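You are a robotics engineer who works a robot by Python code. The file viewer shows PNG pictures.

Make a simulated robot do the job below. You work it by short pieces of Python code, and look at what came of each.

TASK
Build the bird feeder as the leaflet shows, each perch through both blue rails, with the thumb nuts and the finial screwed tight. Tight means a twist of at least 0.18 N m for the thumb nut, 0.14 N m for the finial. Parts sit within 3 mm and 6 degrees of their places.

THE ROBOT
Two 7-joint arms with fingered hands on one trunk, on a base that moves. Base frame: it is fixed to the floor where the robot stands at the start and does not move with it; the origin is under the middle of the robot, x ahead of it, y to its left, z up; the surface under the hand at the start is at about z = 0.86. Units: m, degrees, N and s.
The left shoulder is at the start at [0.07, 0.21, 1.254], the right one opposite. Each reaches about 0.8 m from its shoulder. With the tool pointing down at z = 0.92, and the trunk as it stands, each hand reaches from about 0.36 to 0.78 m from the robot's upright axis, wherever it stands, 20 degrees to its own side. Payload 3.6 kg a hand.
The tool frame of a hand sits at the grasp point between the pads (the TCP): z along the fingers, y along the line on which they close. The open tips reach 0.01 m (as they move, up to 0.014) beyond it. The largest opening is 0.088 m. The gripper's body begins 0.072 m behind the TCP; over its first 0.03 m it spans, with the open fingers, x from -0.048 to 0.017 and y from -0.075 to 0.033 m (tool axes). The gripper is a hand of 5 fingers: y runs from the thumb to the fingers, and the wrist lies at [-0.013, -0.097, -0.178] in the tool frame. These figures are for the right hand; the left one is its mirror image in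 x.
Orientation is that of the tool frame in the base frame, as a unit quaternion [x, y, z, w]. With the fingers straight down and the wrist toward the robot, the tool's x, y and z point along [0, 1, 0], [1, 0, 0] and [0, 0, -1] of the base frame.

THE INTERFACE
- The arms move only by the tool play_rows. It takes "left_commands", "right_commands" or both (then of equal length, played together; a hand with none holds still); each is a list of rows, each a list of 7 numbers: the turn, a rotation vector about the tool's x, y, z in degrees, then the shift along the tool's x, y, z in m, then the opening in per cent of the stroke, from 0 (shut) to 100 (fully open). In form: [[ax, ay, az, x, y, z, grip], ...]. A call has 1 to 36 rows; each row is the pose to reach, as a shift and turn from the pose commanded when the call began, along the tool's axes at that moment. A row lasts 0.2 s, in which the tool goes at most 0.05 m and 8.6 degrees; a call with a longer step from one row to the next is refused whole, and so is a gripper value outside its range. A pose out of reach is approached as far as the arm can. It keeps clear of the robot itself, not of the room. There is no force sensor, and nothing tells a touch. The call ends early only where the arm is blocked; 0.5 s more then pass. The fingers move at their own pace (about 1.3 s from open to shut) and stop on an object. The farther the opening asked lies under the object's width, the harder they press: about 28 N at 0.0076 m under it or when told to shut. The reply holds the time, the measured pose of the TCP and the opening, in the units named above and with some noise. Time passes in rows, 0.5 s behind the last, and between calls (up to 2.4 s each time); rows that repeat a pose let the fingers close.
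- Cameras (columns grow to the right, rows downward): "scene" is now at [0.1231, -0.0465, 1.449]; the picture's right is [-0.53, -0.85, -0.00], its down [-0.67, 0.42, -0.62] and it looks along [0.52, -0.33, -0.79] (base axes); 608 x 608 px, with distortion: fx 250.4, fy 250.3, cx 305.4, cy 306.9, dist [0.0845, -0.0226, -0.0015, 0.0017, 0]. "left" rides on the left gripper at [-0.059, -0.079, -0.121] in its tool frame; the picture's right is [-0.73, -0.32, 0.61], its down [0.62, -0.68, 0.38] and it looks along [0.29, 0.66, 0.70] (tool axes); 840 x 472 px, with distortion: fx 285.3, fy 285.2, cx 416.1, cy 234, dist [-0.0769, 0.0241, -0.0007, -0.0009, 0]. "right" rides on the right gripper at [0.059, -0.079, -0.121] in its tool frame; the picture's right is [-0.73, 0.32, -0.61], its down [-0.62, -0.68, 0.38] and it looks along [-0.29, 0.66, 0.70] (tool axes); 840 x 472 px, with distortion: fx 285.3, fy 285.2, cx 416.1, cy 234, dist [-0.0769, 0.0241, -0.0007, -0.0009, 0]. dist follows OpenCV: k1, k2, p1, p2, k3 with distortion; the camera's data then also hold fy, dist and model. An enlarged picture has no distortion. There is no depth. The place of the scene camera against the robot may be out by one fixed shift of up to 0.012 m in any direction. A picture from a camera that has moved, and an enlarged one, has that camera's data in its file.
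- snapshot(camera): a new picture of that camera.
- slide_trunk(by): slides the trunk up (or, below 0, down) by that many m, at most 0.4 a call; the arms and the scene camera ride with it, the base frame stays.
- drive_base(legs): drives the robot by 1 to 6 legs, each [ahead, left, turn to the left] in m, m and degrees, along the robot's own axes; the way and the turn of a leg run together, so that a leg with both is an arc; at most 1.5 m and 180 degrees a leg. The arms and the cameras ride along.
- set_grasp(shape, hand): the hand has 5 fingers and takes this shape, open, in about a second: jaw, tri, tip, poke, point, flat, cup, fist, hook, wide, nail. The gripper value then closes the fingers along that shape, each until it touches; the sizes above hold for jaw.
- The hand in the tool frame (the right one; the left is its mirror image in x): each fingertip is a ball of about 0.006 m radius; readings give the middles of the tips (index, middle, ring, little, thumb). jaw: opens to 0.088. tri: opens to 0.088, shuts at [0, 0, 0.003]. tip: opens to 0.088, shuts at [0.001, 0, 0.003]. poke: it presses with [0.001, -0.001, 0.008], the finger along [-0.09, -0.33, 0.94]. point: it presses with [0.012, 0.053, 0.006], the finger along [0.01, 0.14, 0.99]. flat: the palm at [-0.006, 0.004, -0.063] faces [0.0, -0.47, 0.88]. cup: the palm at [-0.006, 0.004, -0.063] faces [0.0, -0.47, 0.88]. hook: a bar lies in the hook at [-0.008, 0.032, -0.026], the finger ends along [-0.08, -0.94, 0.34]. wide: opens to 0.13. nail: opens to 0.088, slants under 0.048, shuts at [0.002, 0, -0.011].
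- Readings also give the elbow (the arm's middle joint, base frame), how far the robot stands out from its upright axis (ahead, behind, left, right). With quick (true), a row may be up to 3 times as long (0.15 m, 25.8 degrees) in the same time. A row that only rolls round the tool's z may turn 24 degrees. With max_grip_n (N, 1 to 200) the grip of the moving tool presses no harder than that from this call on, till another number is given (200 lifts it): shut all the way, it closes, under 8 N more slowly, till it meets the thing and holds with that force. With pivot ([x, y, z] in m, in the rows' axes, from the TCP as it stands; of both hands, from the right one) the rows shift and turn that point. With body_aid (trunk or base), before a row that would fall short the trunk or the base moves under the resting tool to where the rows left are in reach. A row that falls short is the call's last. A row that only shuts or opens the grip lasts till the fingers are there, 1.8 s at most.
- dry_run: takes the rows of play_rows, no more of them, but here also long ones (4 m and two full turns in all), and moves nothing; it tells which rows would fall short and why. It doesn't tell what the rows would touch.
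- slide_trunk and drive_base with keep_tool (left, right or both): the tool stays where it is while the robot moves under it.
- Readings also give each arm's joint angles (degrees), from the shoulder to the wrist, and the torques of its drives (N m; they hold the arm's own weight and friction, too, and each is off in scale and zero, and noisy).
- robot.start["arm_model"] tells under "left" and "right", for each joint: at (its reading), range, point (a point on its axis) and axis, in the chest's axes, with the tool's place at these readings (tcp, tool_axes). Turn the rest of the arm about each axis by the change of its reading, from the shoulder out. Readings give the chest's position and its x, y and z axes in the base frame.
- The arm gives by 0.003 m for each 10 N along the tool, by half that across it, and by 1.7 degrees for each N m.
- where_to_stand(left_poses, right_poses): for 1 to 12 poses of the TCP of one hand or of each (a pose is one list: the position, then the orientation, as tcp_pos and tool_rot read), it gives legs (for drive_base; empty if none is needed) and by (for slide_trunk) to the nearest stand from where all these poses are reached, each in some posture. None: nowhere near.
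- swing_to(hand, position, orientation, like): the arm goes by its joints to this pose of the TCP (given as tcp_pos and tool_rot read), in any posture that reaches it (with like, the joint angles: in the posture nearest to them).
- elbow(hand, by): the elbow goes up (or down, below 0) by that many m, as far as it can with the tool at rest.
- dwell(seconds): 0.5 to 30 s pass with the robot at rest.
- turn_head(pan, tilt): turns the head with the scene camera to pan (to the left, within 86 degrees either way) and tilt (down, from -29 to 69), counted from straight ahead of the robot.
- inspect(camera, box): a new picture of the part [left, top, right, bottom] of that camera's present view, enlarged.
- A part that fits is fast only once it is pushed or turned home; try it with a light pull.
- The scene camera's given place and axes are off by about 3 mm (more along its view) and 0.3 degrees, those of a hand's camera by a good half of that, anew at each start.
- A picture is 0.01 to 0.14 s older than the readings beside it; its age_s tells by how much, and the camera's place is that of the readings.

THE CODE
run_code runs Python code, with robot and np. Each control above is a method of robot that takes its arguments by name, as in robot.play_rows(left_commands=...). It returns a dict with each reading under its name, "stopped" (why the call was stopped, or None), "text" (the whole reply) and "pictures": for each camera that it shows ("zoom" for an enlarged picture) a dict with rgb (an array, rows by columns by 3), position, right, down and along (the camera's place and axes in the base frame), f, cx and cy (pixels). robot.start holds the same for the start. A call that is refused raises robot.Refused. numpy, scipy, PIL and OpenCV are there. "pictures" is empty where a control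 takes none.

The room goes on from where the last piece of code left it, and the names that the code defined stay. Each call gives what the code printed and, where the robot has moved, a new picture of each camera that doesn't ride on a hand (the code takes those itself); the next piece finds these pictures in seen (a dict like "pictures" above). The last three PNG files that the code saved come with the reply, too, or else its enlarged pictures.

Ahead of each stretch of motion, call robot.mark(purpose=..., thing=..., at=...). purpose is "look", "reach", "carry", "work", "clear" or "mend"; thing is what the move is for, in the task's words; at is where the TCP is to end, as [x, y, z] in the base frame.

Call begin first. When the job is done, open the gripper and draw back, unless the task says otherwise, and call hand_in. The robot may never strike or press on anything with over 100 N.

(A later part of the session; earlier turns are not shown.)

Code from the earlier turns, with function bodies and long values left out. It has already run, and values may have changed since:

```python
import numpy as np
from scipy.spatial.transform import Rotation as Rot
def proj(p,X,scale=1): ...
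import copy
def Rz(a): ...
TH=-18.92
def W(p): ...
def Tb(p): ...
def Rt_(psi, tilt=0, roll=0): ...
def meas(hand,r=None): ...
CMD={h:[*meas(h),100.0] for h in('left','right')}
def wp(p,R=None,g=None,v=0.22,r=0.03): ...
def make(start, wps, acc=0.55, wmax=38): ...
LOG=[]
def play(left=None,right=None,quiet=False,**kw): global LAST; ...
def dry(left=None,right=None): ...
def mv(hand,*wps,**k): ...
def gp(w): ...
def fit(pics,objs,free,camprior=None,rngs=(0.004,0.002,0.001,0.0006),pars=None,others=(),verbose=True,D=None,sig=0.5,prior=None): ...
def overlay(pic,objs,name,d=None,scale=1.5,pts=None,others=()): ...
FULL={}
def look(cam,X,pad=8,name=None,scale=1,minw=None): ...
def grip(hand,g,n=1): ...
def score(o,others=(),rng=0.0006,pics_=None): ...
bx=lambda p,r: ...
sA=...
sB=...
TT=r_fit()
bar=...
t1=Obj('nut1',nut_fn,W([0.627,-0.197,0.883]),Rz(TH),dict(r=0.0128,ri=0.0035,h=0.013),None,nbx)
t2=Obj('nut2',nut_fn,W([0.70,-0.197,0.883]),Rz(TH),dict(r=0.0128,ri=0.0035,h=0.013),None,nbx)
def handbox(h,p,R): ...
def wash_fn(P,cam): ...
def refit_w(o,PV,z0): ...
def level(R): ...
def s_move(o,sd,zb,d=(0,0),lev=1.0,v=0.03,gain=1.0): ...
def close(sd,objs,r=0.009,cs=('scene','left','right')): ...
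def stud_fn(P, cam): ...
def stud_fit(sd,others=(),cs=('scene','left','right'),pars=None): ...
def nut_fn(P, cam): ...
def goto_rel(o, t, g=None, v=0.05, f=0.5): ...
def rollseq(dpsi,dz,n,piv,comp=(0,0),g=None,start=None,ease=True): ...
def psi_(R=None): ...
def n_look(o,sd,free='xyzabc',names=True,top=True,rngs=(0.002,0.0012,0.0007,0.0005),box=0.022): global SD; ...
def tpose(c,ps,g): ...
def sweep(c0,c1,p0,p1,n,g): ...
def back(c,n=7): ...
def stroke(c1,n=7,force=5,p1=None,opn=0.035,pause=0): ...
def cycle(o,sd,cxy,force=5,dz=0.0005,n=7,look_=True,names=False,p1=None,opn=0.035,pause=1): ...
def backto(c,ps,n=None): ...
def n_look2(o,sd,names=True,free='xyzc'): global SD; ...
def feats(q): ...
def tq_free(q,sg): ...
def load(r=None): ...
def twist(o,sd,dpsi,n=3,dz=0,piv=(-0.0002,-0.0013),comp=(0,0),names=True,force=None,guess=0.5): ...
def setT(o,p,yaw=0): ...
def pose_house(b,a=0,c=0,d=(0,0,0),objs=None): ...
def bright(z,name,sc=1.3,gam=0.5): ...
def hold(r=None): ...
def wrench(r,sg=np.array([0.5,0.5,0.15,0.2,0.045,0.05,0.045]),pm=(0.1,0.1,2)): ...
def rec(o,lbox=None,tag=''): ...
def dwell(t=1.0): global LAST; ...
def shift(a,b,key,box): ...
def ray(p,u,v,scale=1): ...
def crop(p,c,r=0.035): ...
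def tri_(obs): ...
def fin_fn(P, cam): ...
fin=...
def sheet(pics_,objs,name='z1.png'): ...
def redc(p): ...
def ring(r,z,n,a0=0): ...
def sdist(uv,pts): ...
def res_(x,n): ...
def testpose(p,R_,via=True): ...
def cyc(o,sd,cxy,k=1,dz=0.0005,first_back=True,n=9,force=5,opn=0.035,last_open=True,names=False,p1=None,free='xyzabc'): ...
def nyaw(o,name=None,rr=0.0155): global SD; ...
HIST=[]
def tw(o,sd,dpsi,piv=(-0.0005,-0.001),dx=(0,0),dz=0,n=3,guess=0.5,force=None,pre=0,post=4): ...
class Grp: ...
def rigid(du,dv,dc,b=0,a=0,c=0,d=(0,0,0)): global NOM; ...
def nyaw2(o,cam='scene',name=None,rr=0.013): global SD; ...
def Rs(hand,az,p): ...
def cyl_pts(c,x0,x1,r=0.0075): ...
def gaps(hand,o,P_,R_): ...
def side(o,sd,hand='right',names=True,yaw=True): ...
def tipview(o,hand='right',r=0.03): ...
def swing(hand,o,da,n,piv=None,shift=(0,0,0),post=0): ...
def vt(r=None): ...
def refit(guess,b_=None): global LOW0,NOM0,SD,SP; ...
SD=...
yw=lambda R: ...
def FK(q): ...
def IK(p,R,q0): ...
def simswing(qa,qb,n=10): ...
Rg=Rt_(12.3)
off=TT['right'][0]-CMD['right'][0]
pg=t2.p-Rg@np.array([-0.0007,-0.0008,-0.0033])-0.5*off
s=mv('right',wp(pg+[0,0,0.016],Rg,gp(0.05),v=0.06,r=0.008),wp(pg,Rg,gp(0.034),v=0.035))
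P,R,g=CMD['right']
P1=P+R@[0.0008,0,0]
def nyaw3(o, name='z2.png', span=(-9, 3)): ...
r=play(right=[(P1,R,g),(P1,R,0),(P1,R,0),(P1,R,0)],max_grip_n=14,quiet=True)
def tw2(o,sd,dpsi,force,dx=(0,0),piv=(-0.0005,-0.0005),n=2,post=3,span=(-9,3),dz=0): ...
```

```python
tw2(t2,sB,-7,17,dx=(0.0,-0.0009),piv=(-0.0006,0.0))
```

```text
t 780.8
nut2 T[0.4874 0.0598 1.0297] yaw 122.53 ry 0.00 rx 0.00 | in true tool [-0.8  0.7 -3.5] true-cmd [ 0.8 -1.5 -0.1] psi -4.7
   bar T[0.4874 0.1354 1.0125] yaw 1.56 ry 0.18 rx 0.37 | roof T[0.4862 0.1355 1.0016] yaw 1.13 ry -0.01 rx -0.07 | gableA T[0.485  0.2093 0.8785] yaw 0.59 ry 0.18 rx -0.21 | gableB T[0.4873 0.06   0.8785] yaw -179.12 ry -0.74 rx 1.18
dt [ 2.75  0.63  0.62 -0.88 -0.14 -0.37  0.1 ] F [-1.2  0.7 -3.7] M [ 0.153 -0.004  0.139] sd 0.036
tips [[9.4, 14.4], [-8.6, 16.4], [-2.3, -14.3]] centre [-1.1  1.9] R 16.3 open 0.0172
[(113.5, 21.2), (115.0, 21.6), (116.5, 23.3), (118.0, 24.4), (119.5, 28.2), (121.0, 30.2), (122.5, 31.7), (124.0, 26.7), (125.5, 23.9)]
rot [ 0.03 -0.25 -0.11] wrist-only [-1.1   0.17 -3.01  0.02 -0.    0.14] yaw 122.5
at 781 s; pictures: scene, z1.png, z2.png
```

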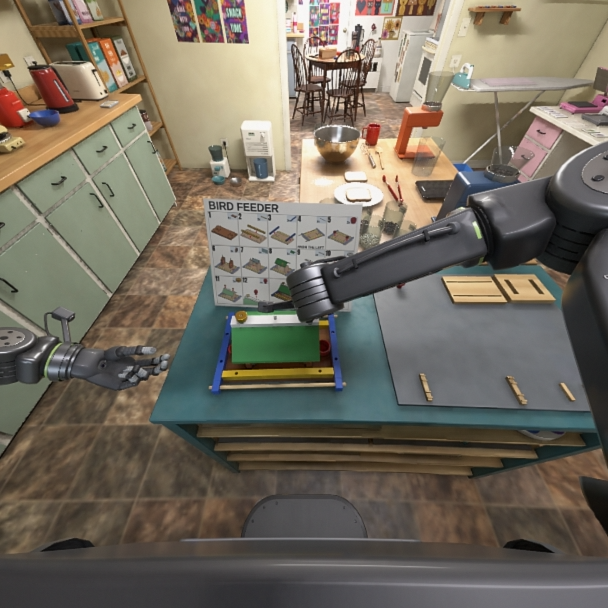

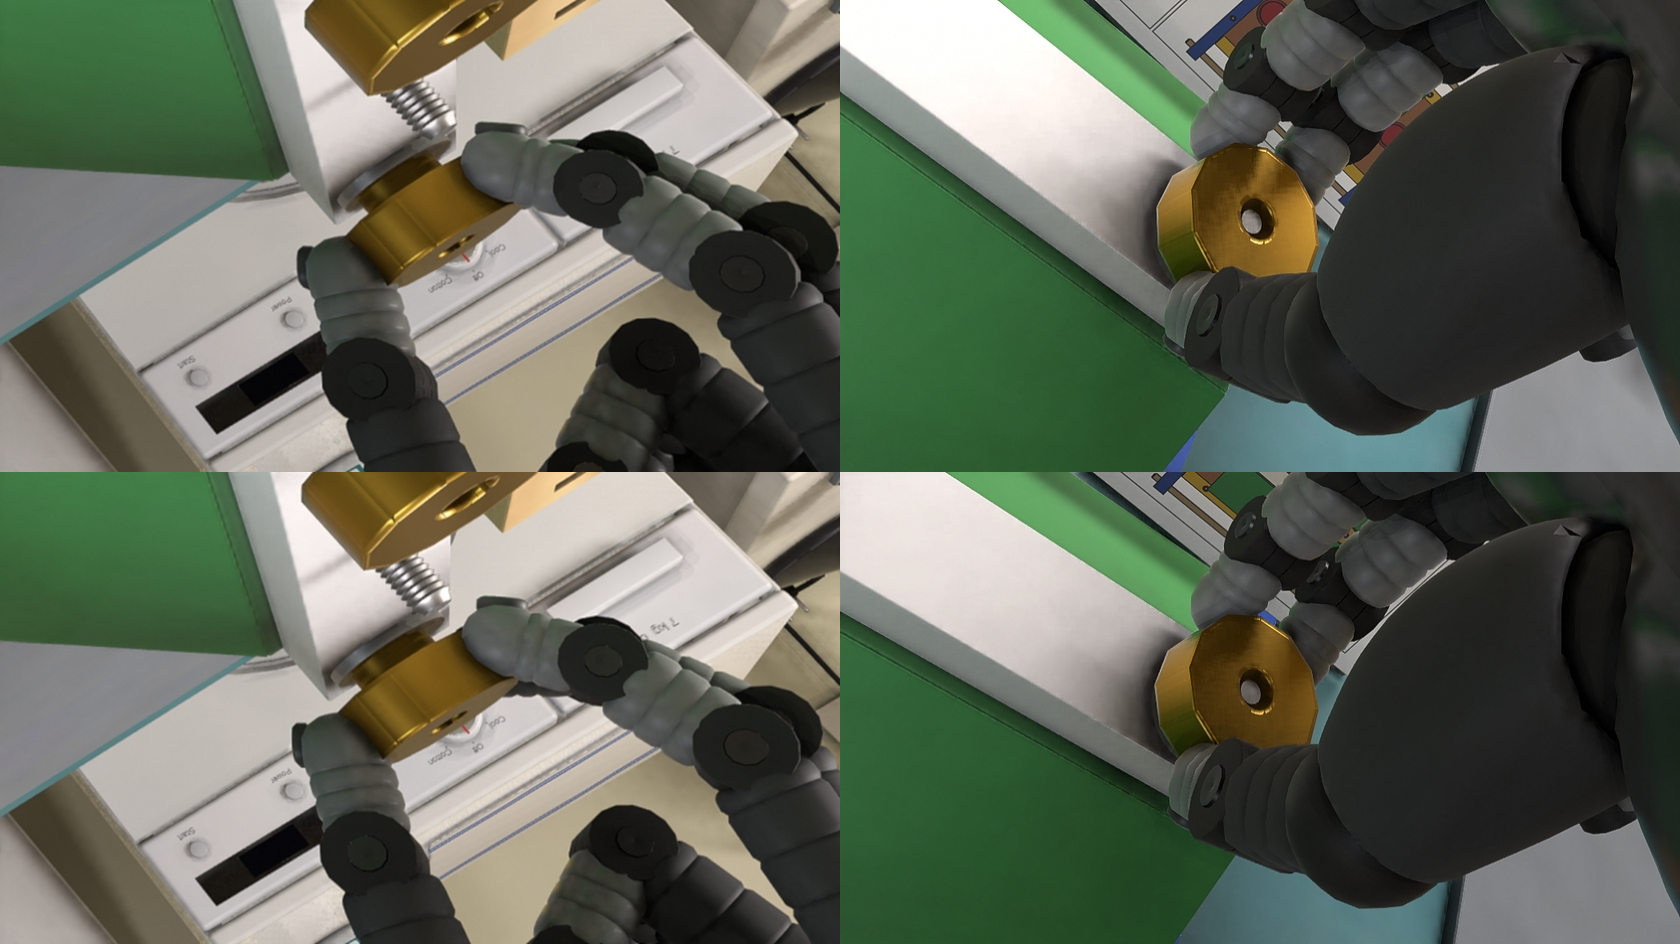

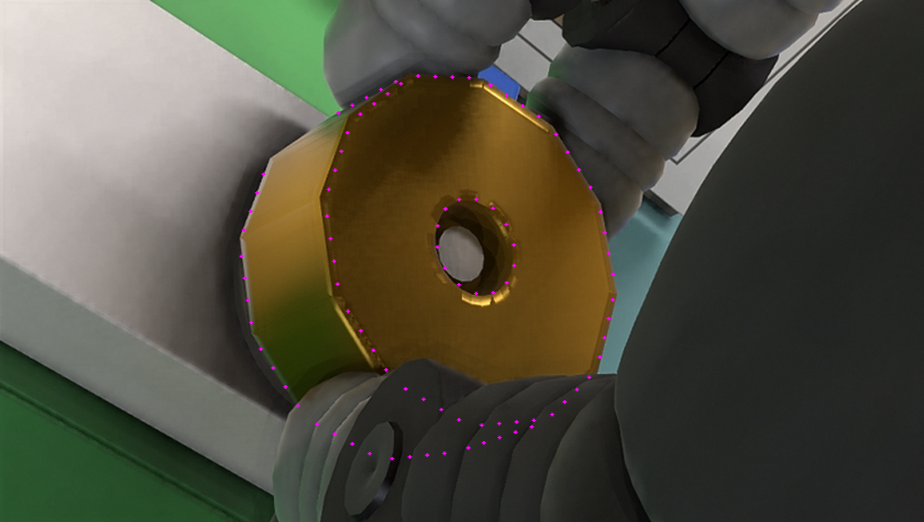

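```python
P,R,g=CMD['right'];P1=P-[0,0,0.001];s=[(P1,R,0)]*2+rollseq(-6,0,2,(-0.0008,0.0005),g=0,start=(P1,R,0),ease=False)
def after(o,sd,r,span=(-9,3)):
    print('t',r['time']);n_look(o,sd,free='xyz',names=False);rec(o);b=nyaw3(o,span=span);o.R=b.R;HIST[-1]['R']=b.R.copy()
    p,R=meas('right',r);print('rot',np.degrees(Rot.from_matrix(CMD['right'][1].T@R).as_rotvec()).round(2),'wrist-only',np.round(wrench(r,sg=np.array([1.0,1.0,0.25,0.25,0.025,0.025,0.022]),pm=(0.04,0.04,2))[0],2),'yaw',round(float(yw(o.R)),1))
r=play(right=s+[s[-1]]*2,quiet=True,max_grip_n=21);after(t2,sB,r)
```

```text
t 782.3
nut2 T[0.4869 0.0598 1.0295] yaw 122.53 ry 0.00 rx 0.00 | in true tool [-0.   0.6 -3.6] true-cmd [ 0.3 -2.2  0.5] psi -10.7
   bar T[0.4868 0.1358 1.0127] yaw 1.31 ry 0.17 rx 0.14 | roof T[0.4859 0.1358 1.0014] yaw 1.02 ry -0.26 rx -0.06 | gableA T[0.4852 0.2095 0.8785] yaw 0.59 ry 0.08 rx -0.36 | gableB T[0.4872 0.0602 0.8785] yaw -179.12 ry -0.50 rx 1.40
dt [ 1.43 -0.61  0.23 -0.6  -0.07 -0.08  0.28] F [ 1.   0.6 -0.6] M [-0.011 -0.021  0.311] sd 0.035
tips [[7.3, 15.8], [-7.9, 14.9], [-2.3, -14.3]] centre [0.5 1.4] R 15.9 open 0.017
[(113.5, 17.4), (115.0, 21.9), (116.5, 22.7), (118.0, 24.5), (119.5, 22.8), (121.0, 33.1), (122.5, 31.2), (124.0, 28.5), (125.5, 28.3)]
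rot [ 0.02 -0.26 -0.39] wrist-only [ 0.93  0.74 -0.49 -0.   -0.    0.3 ] yaw 121.0
at 782 s; pictures: scene, z1.png, z2.png
```

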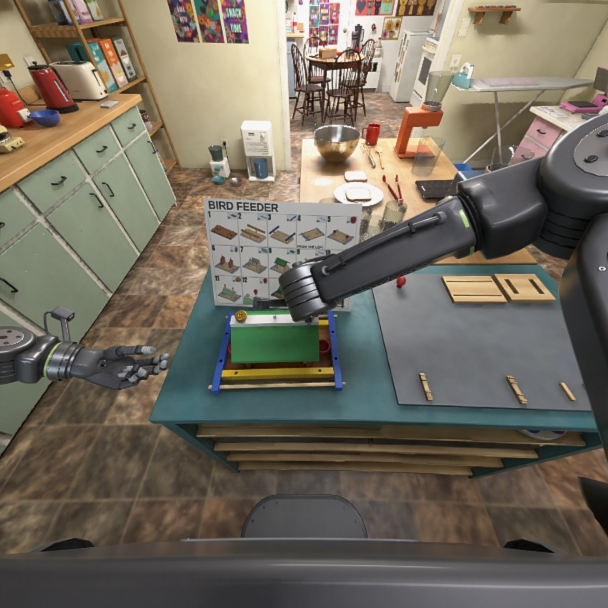

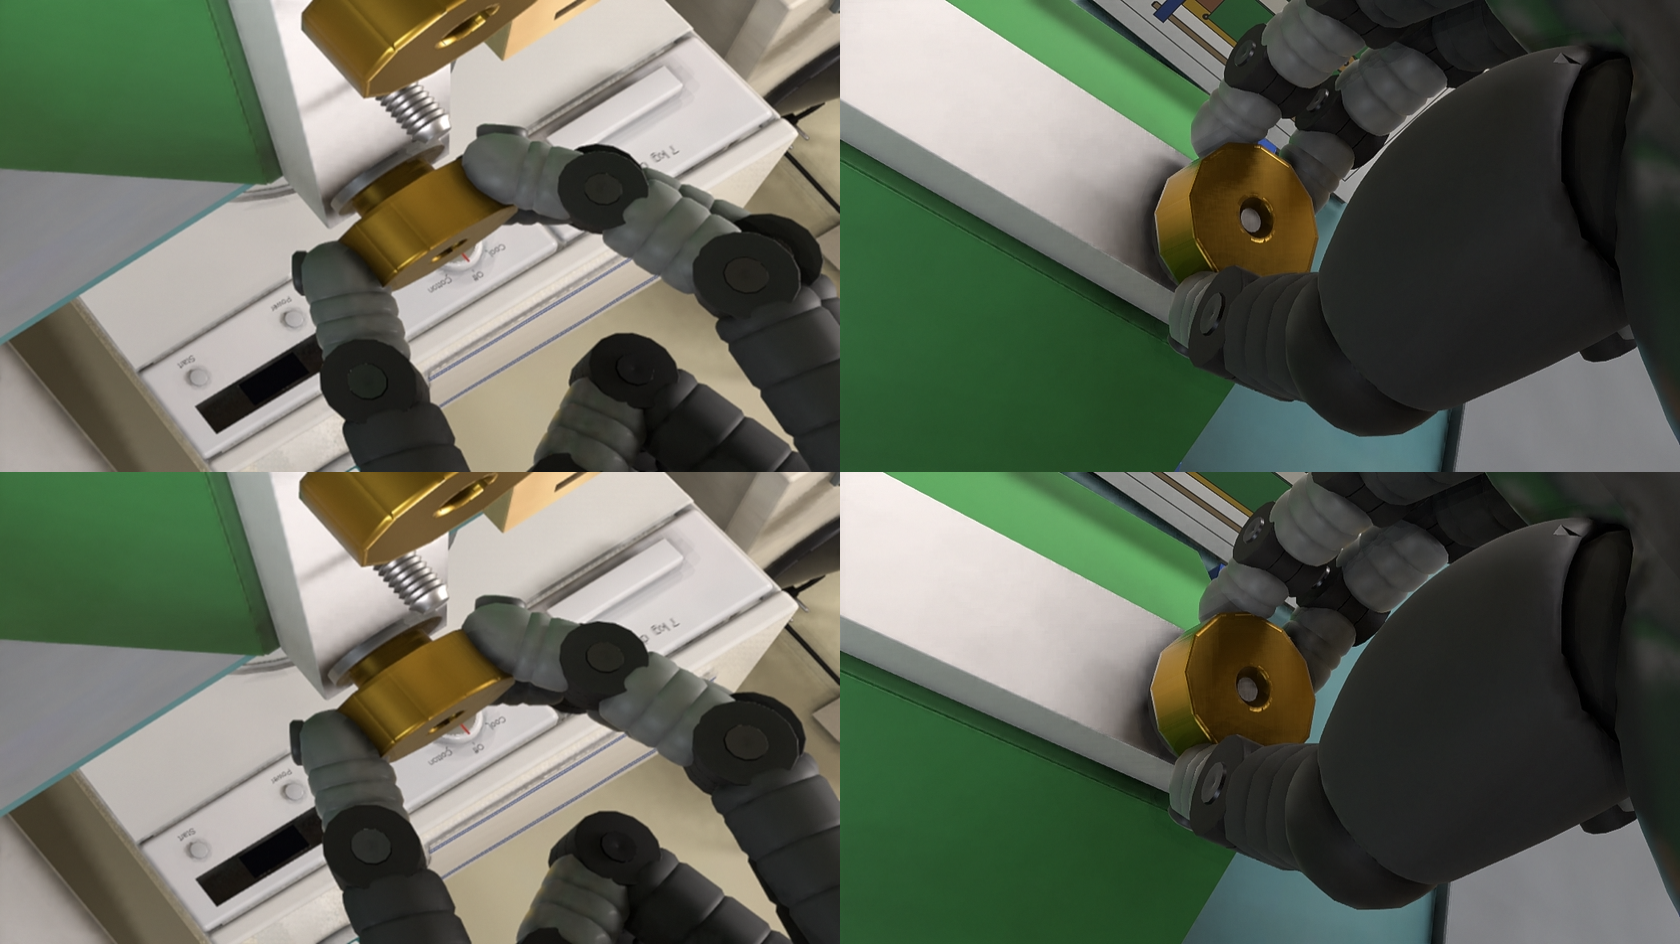

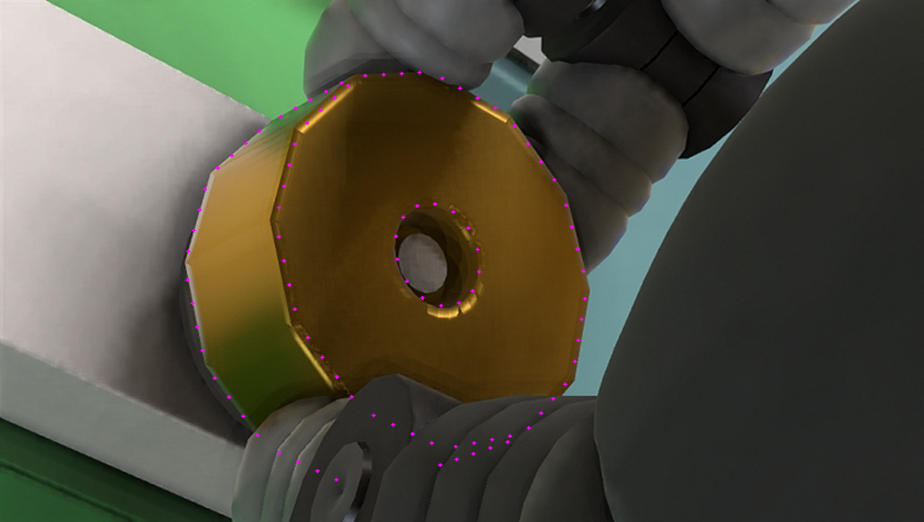

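```python
SG=dict(sg=np.array([1.0,1.0,0.25,0.25,0.025,0.025,0.022]),pm=(0.04,0.04,2))
r=dwell(0.5);print(np.round(wrench(r,**SG)[0],2),r['right_joint torques'],r['right_opening'])
robot.mark(purpose='clear',thing='right thumb nut',at=[float(x) for x in CMD['right'][0]])
r=play(right=grip('right',gp(0.04)),quiet=True);print(np.round(wrench(r,**SG)[0],2),r['right_joint torques'],r['right_opening'])
n_look(t2,sB,free='xyz',names=False);nyaw(t2,'z2.png')
```

```text
[ 1.19  0.23 -0.63  0.    0.    0.26] [18.75, 1.3, 4.04, -1.57, -0.34, -0.14, 0.27] 0.0166
[-0.02  0.11  0.13 -0.    0.   -0.01] [18.19, 1.24, 3.52, -1.16, -0.3, -0.17, 0.01] 0.0401
nut2 T[0.4867 0.0602 1.0299] yaw 121.03 ry 0.00 rx 0.00 | in true tool [-0.   0.2 -3.9] true-cmd [ 0.5 -1.9  0.7] psi -10.7
   bar T[0.487  0.1358 1.0125] yaw 1.37 ry 0.18 rx 0.25 | roof T[0.4859 0.1358 1.0015] yaw 0.99 ry -0.18 rx -0.09 | gableA T[0.4853 0.2097 0.8785] yaw 0.59 ry -0.03 rx -0.40 | gableB T[0.4872 0.0602 0.8785] yaw -179.12 ry -0.44 rx 1.41
yaw [(np.float64(120.8), np.float64(60.5)), (np.float64(120.7), np.float64(60.1)), (np.float64(120.7), np.float64(60.1)), (np.float64(120.7), np.float64(58.2)), (np.float64(109.0), np.float64(32.5))]
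at 785 s; pictures: scene, z2.png
```

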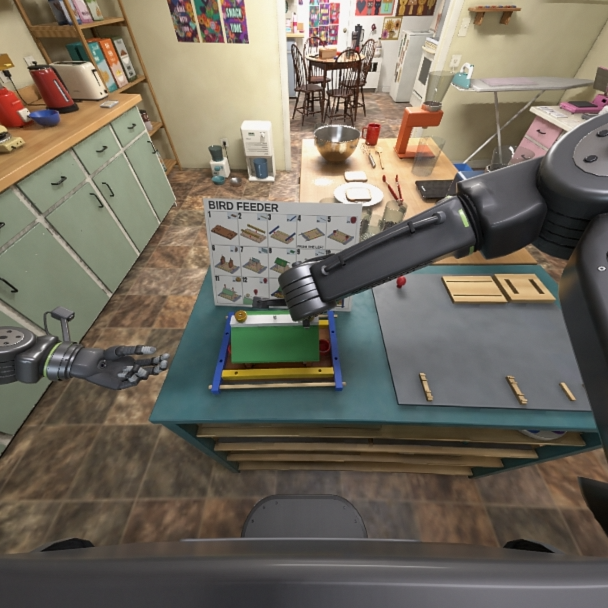

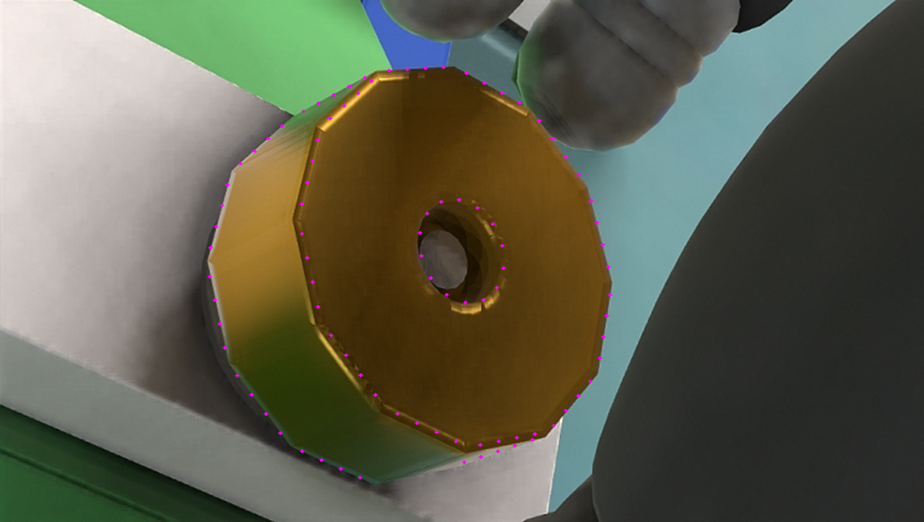

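```python
for k in(252,253,254,255,256): print(k,np.round(wrench(LOG[k][0],**SG)[0],2))
n_look(t1,sA,free='xyzc',names=False);nyaw(t1,'z2.png')
for ps in(38,8):
    Rg=Rt_(ps);pg=t1.p-Rg@np.array([-0.0005,-0.0003,-0.0036]);P,R,g=CMD['right']
    s=mv('right',wp(P+[0,0,0.032],R,g,v=0.12,r=0.012),wp(pg+[0,0,0.03],Rg,g,r=0.012),wp(pg,Rg,gp(0.035),v=0.06));s+=rollseq(-32,0,4,(0,0),start=s[-1]);print(len(s));dry(right=s)
```

```text
252 [ 0.11  0.33 -0.06 -0.01  0.    0.18]
253 [ 0.55 -0.62  0.13  0.   -0.    0.18]
254 [ 0.6   0.02  0.15 -0.    0.    0.21]
255 [ 0.33 -0.26 -0.69 -0.01  0.    0.25]
256 [0.12 0.05 0.11 0.   0.   0.02]
nut1 T[0.4853 0.2093 1.0295] yaw -33.26 ry 0.00 rx 0.00 | in true tool [146.4 -28.9  -3.9] true-cmd [ 0.3 -2.1  0.8] psi -10.7
   bar T[0.4869 0.1355 1.0123] yaw 1.48 ry -0.28 rx 0.42 | roof T[0.4858 0.1356 1.0013] yaw 1.02 ry -0.36 rx -0.15 | gableA T[0.4853 0.2096 0.8785] yaw 0.59 ry -0.14 rx -0.31 | gableB T[0.4871 0.0602 0.8785] yaw -179.12 ry -0.24 rx 1.26
yaw [(np.float64(-32.8), np.float64(56.1)), (np.float64(-32.7), np.float64(55.6)), (np.float64(-32.8), np.float64(55.2)), (np.float64(-37.1), np.float64(44.3)), (np.float64(-24.6), np.float64(34.8))]
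16
every row is in reach
right fingertips at the last pose, as now bent (base frame): [[0.553, 0.042, 1.023], [0.551, 0.028, 1.023], [0.518, 0.022, 1.074], [0.513, 0.013, 1.078], [0.501, 0.047, 1.023]]
13
every row is in reach
right fingertips at the last pose, as now bent (base frame): [[0.55, 0.029, 1.023], [0.541, 0.018, 1.023], [0.509, 0.029, 1.074], [0.501, 0.023, 1.078], [0.508, 0.059, 1.023]]
at 785 s; pictures: scene, z2.png
```

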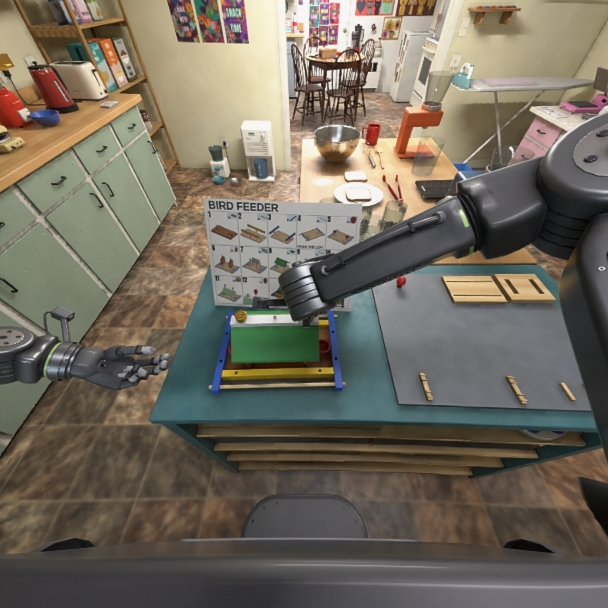

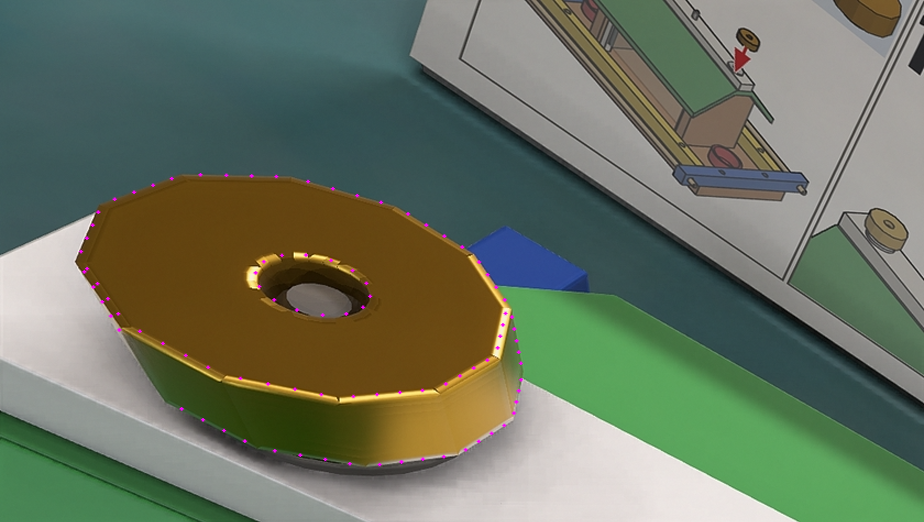

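```python
Rg=Rt_(7.2);pg=t1.p-Rg@np.array([-0.0006,-0.0002,-0.0036])+W([0,0.0005,0]);P,R,g=CMD['right']
robot.mark(purpose='reach',thing='left thumb nut',at=[float(x) for x in pg])
s=mv('right',wp(P+[0,0,0.034],R,g,v=0.12,r=0.012),wp(pg+[0,0,0.034],Rg,g,r=0.012),wp(pg,Rg,gp(0.035),v=0.05));play(right=s+[s[-1]])
n_look(t1,sA,free='xyz',names=False);nyaw(t1,'z2.png')
c_=proj(FULL['left'],(t1.p-[0,0,0.002])[None])[0];LBOX=[int(c_[0]-80),int(c_[1]-45),int(c_[0]+80),int(c_[1]+45)];rec(t1)
```

```text
t 787.4 stopped: None
  right T [0.4859 0.2104 1.0253] err mm [ 0.5 -0.  -0.6] deg [-0.07  0.32 -0.05] open 0.0359 q [97.9, -2.3, -106.9, 94.8, 58.3, -74.4, 98.9] tq [17.98, 0.81, 3.98, -0.74, -0.38, -0.09, 0.07]
nut1 T[0.4851 0.2095 1.0296] yaw -32.84 ry 0.00 rx 0.00 | in true tool [ 0.9  0.1 -4.2] true-cmd [-0.3 -1.8 -0.6] psi 7.2
   bar T[0.4867 0.1356 1.0128] yaw 1.29 ry -0.05 rx 0.17 | roof T[0.4859 0.1357 1.0013] yaw 1.04 ry -0.22 rx -0.14 | gableA T[0.4854 0.2095 0.8785] yaw 0.59 ry -0.24 rx -0.35 | gableB T[0.4871 0.0603 0.8785] yaw -179.12 ry -0.17 rx 1.16
yaw [(np.float64(-39.6), np.float64(41.4)), (np.float64(-28.4), np.float64(39.4)), (np.float64(-32.8), np.float64(38.7)), (np.float64(-42.2), np.float64(38.7)), (np.float64(-24.7), np.float64(33.3))]
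dt [-0.64 -0.49 -0.21  0.18 -0.06 -0.03  0.05] F [ 0.4 -0.   0.8] M [-0.145 -0.047  0.08 ] sd 0.036
tips [[8.3, 24.2], [-7.6, 23.6], [0.0, -23.7]] centre [1.2 0.8] R 24.5 open 0.0359
at 787 s; pictures: scene, z2.png, z1.png
```

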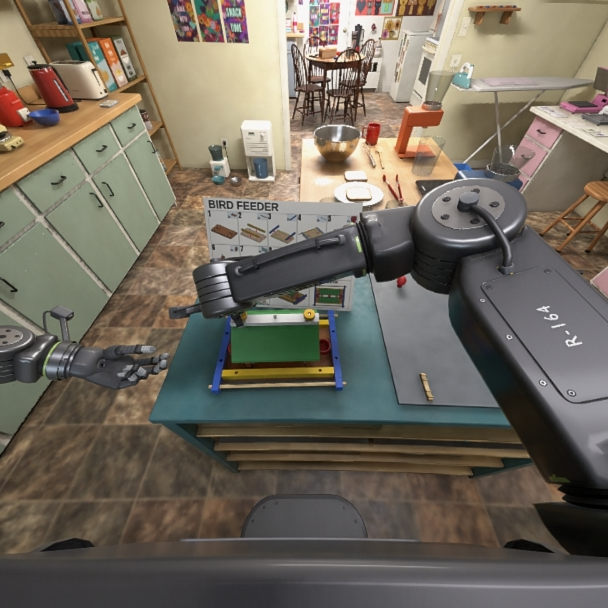

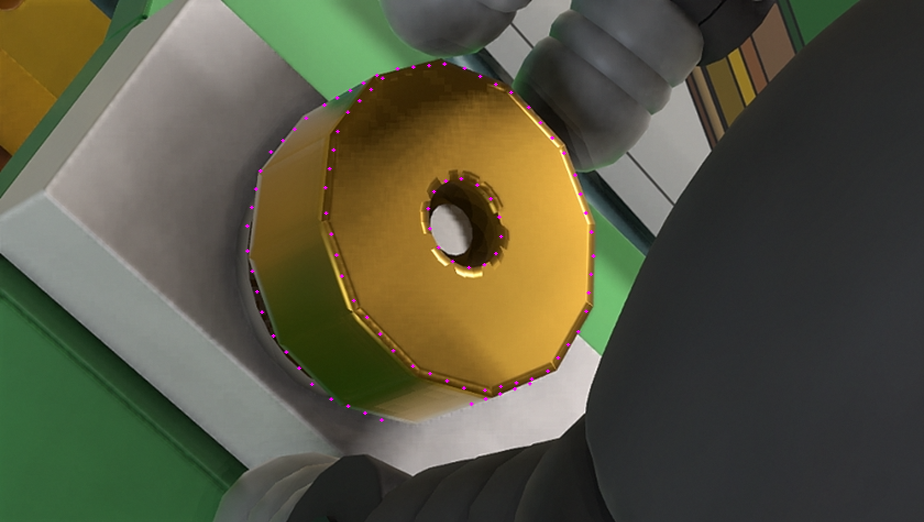

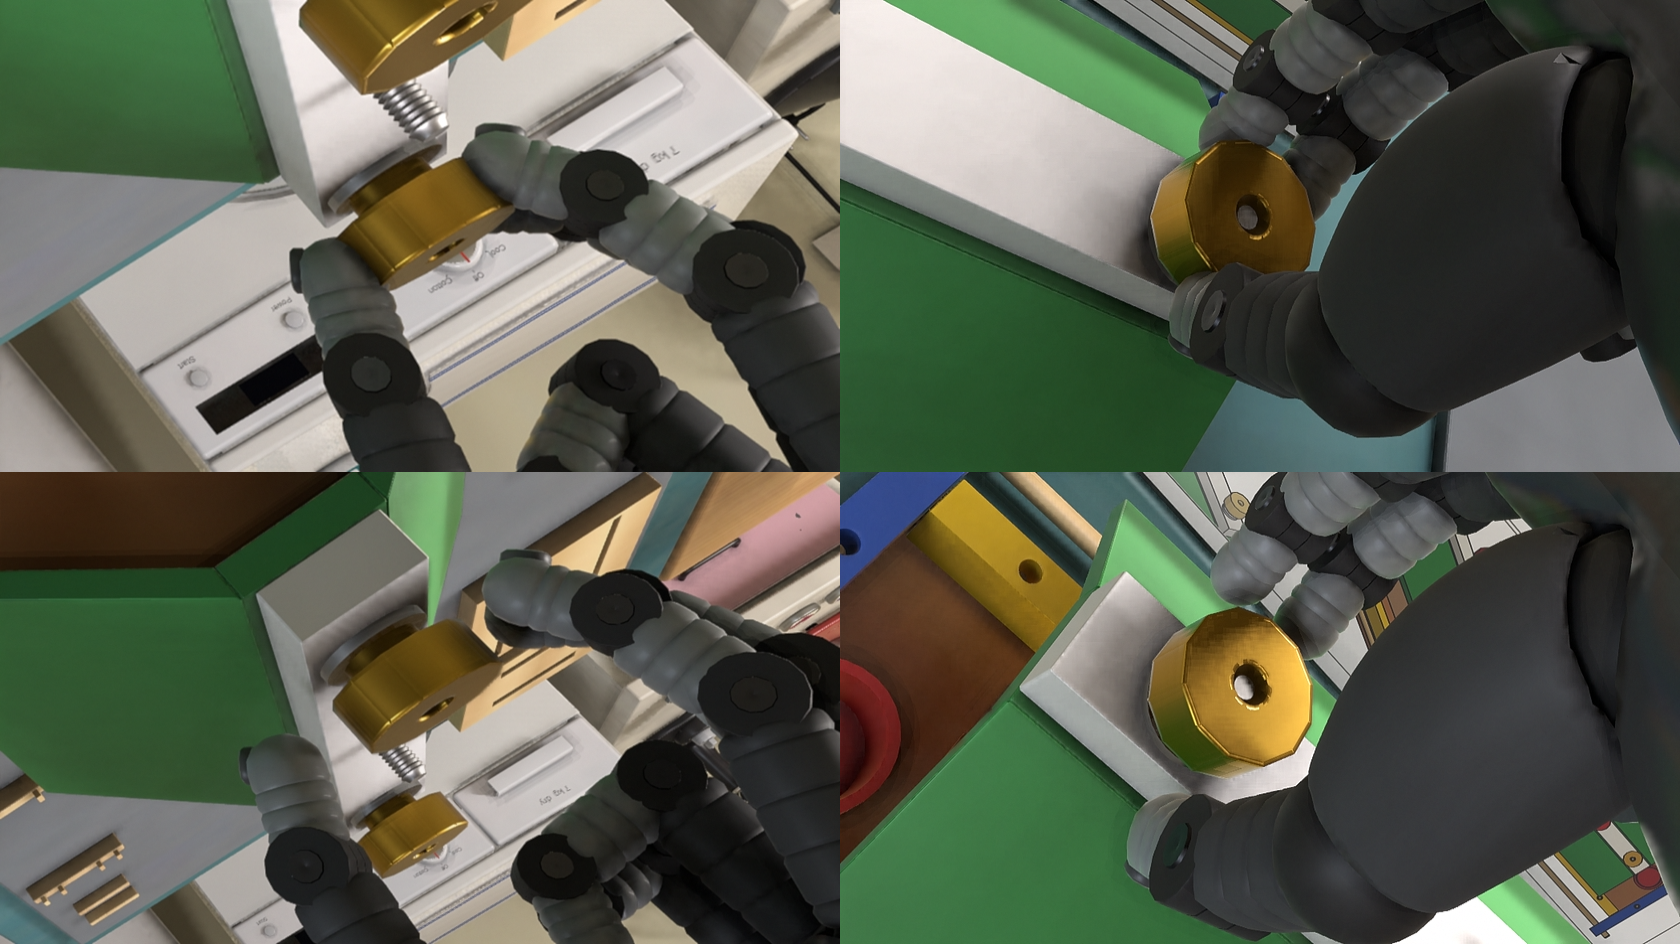

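```python
t1.R=Rz(-32.8-yw(t1.R))@t1.R
robot.mark(purpose='work',thing='left thumb nut',at=[float(x) for x in CMD['right'][0]])
P,R,g=CMD['right'];P1=P+R@[0.0009,0,0]
s=[(P1,R,g),(P1,R,0),(P1,R,0),(P1,R,0)]+rollseq(-15,-0.0004,3,(-0.0006,0.0),g=0,start=(P1,R,0),ease=False)
r=play(right=s+[s[-1]]*2,quiet=True,max_grip_n=16);after(t1,sA,r)
```

```text
t 790.0
nut1 T[0.4856 0.2088 1.0298] yaw -32.80 ry 0.00 rx 0.00 | in true tool [-0.6 -0.2 -4. ] true-cmd [ 0.5 -2.   0.3] psi -7.8
   bar T[0.4868 0.1351 1.0128] yaw 1.27 ry 0.02 rx 0.39 | roof T[0.4861 0.1351 1.0015] yaw 0.97 ry -0.19 rx 0.06 | gableA T[0.4854 0.2093 0.8785] yaw 0.59 ry -0.09 rx 0.01 | gableB T[0.4871 0.0603 0.8785] yaw -179.12 ry -0.18 rx 1.18
dt [ 1.92  1.51 -0.02 -0.22 -0.12 -0.33  0.13] F [-1.5  0.4 -1.8] M [-0.001  0.102  0.107] sd 0.036
tips [[8.8, 13.8], [-8.1, 15.2], [-3.1, -14.3]] centre [-0.7  1.3] R 15.7 open 0.0178
[(-41.8, 22.9), (-40.3, 20.9), (-38.8, 20.7), (-37.3, 20.0), (-35.8, 23.2), (-34.3, 29.1), (-32.8, 29.2), (-31.3, 25.0), (-29.8, 21.9)]
rot [ 0.16 -0.04 -0.32] wrist-only [-0.9   0.52 -1.53 -0.01  0.01  0.17] yaw -32.8
at 790 s; pictures: scene, z1.png, z2.png
```

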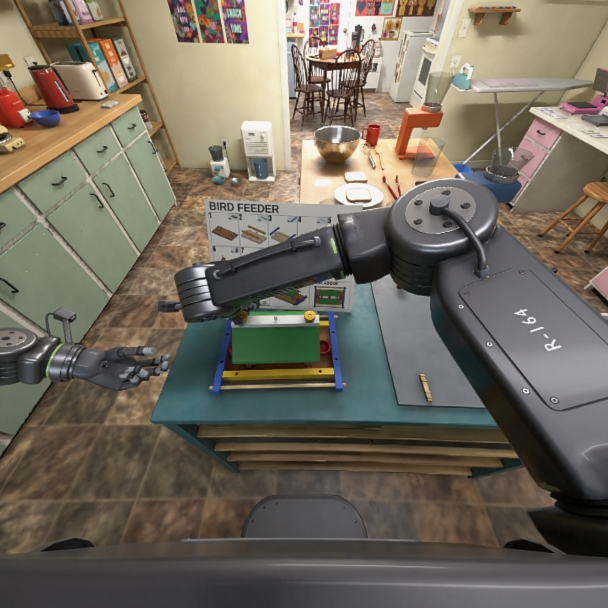

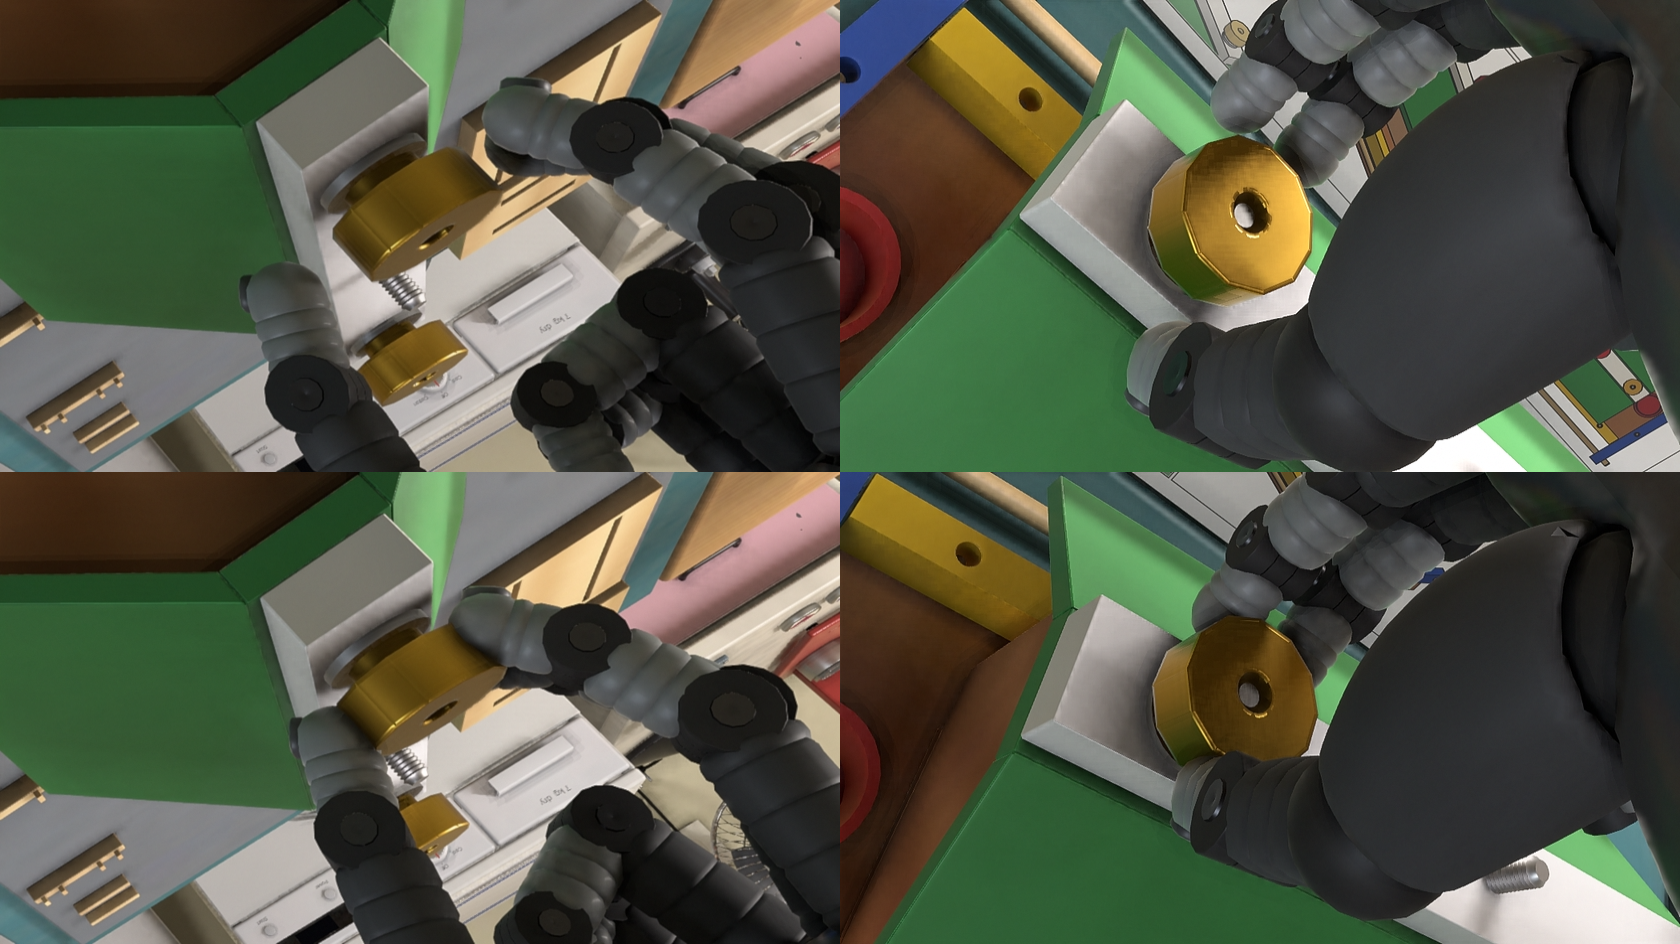

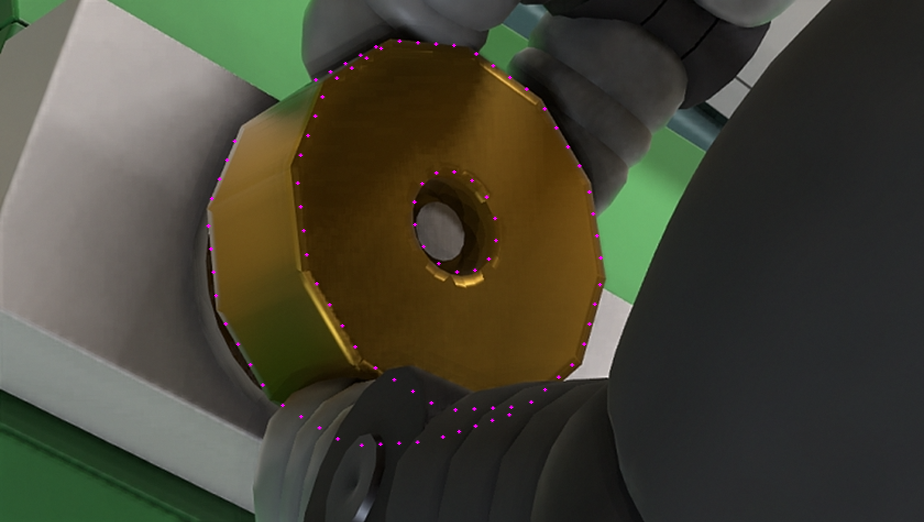

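```python
P,R,g=CMD['right'];P1=P-[0,0,0.001];s=[(P1,R,0)]*2+rollseq(-8,0,2,(-0.0008,0.0003),g=0,start=(P1,R,0),ease=False)
r=play(right=s+[s[-1]]*2,quiet=True,max_grip_n=21);after(t1,sA,r)
```

```text
t 791.3
nut1 T[0.4855 0.2094 1.0293] yaw -32.80 ry 0.00 rx 0.00 | in true tool [-0.  -0.2 -4.1] true-cmd [ 0.1 -2.   0.7] psi -15.8
   bar T[0.4867 0.1356 1.0127] yaw 1.23 ry 0.05 rx 0.14 | roof T[0.4861 0.1357 1.0014] yaw 0.97 ry -0.17 rx -0.17 | gableA T[0.4854 0.2094 0.8785] yaw 0.59 ry -0.20 rx -0.23 | gableB T[0.4871 0.0604 0.8785] yaw -179.12 ry -0.18 rx 1.08
dt [ 0.94  0.02 -0.2  -0.76 -0.03 -0.04  0.32] F [1.3 1.1 0.6] M [ 0.034 -0.021  0.364] sd 0.036
tips [[8.8, 13.8], [-7.6, 14.1], [-3.1, -14.3]] centre [0.4 0.8] R 15.5 open 0.0159
[(-41.8, 25.8), (-40.3, 30.4), (-38.8, 31.3), (-37.3, 26.6), (-35.8, 24.6), (-34.3, 25.5), (-32.8, 25.7), (-31.3, 26.1), (-29.8, 24.6)]
rot [ 0.15 -0.05 -0.67] wrist-only [ 1.19  1.01  0.86  0.   -0.    0.35] yaw -38.8
at 791 s; pictures: scene, z1.png, z2.png
```

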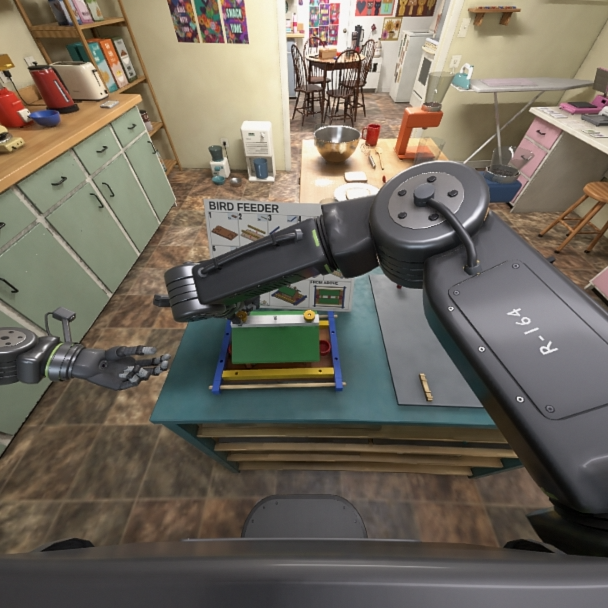

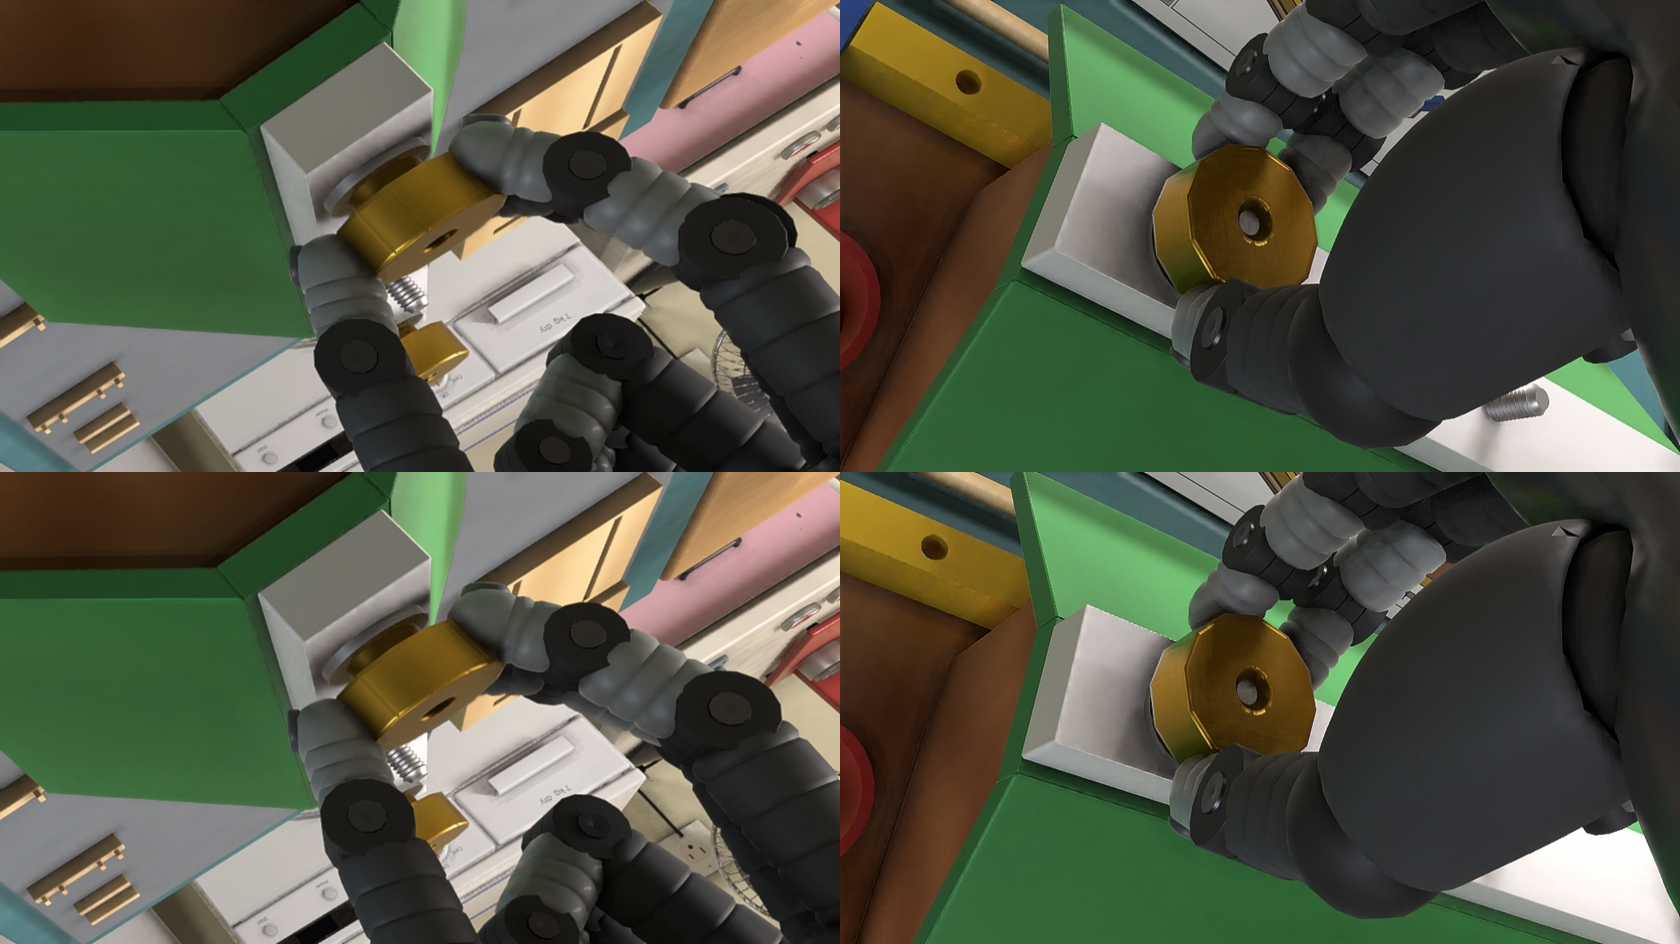

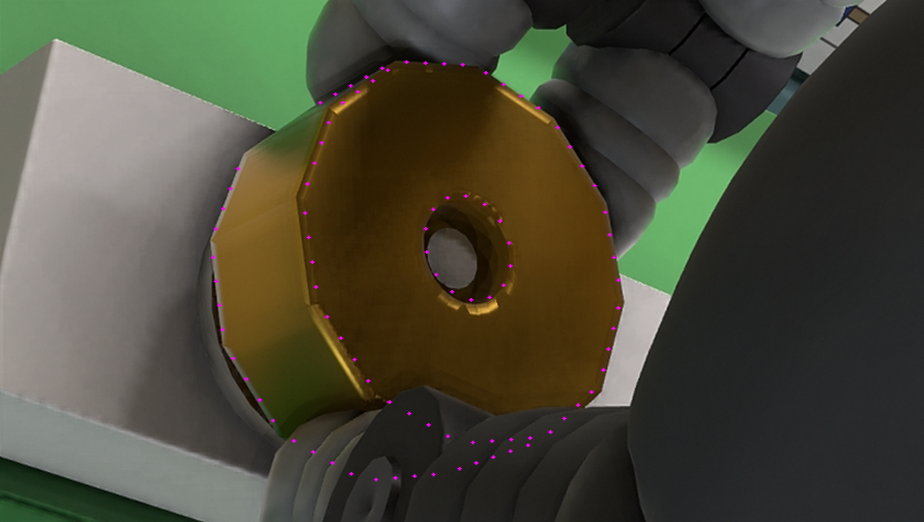

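```python
sC=copy.copy(sB);sC.par=dict(sB.par);sC.name='studC';sC.p=bar.w([0,0,0.012]);sC.R=Rz(TH)
P,R,g=CMD['right'];Rf=Rt_(-9);pf=fin.p-Rf@np.array([-0.0005,-0.0005,-0.0033]);gO=gp(0.04)
st=(P,R,gO)
s1=make(st,[wp(P+[0,0,0.042],R,gO,v=0.12,r=0.015),wp(W([0.50,-0.13,1.07]),Rt_(-9),gO,r=0.08),wp(W([0.69,-0.21,0.985]),Rf,gO,r=0.04),wp(pf+[0,0,0.034],Rf,gp(0.042),v=0.15)])
print(len(s1));dry(right=s1)
for p_,R_,g_ in s1[::2]:
    B=handbox('right',p_,R_);print(Tb(p_).round(3),'umax %.3f vmax %.3f'%(B[:,0].max(),B[:,1].max()))
s2=make(s1[-1],[wp(pf,Rf)])+make((pf,Rf,0),[wp(pf+[0,0,0.04],Rf,r=0.015),wp(W([0.66,-0.2,1.0]),Rt_(15),r=0.05),wp(W([0.50,-0.11,1.09]),Rt_(70),r=0.06),wp(sC.p+[0,0,0.045],Rt_(126))])
print(len(s2));a=s1+s2;a=a[::2]+[a[-1]];dry(right=a)
```

```text
18
every row is in reach
right fingertips at the last pose, as now bent (base frame): [[0.625, -0.461, 0.927], [0.618, -0.475, 0.928], [0.596, -0.478, 0.985], [0.59, -0.486, 0.989], [0.595, -0.457, 0.928]]
[0.486 0.211 1.037] umax 0.534 vmax 0.290
[0.487 0.18  1.067] umax 0.536 vmax 0.257
[0.491 0.093 1.068] umax 0.539 vmax 0.169
[0.494 0.006 1.069] umax 0.542 vmax 0.080
[ 0.501 -0.08   1.068] umax 0.548 vmax -0.008
[ 0.547 -0.148  1.049] umax 0.595 vmax -0.077
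[ 0.62  -0.181  1.016] umax 0.668 vmax -0.110
[ 0.687 -0.211  0.981] umax 0.735 vmax -0.140
[ 0.72  -0.234  0.939] umax 0.768 vmax -0.163
24
every row is in reach
right fingertips at the last pose, as now bent (base frame): [[0.493, -0.019, 1.067], [0.508, -0.014, 1.068], [0.526, -0.027, 1.125], [0.536, -0.025, 1.129], [0.512, -0.043, 1.068]]
at 791 s; pictures: scene
```

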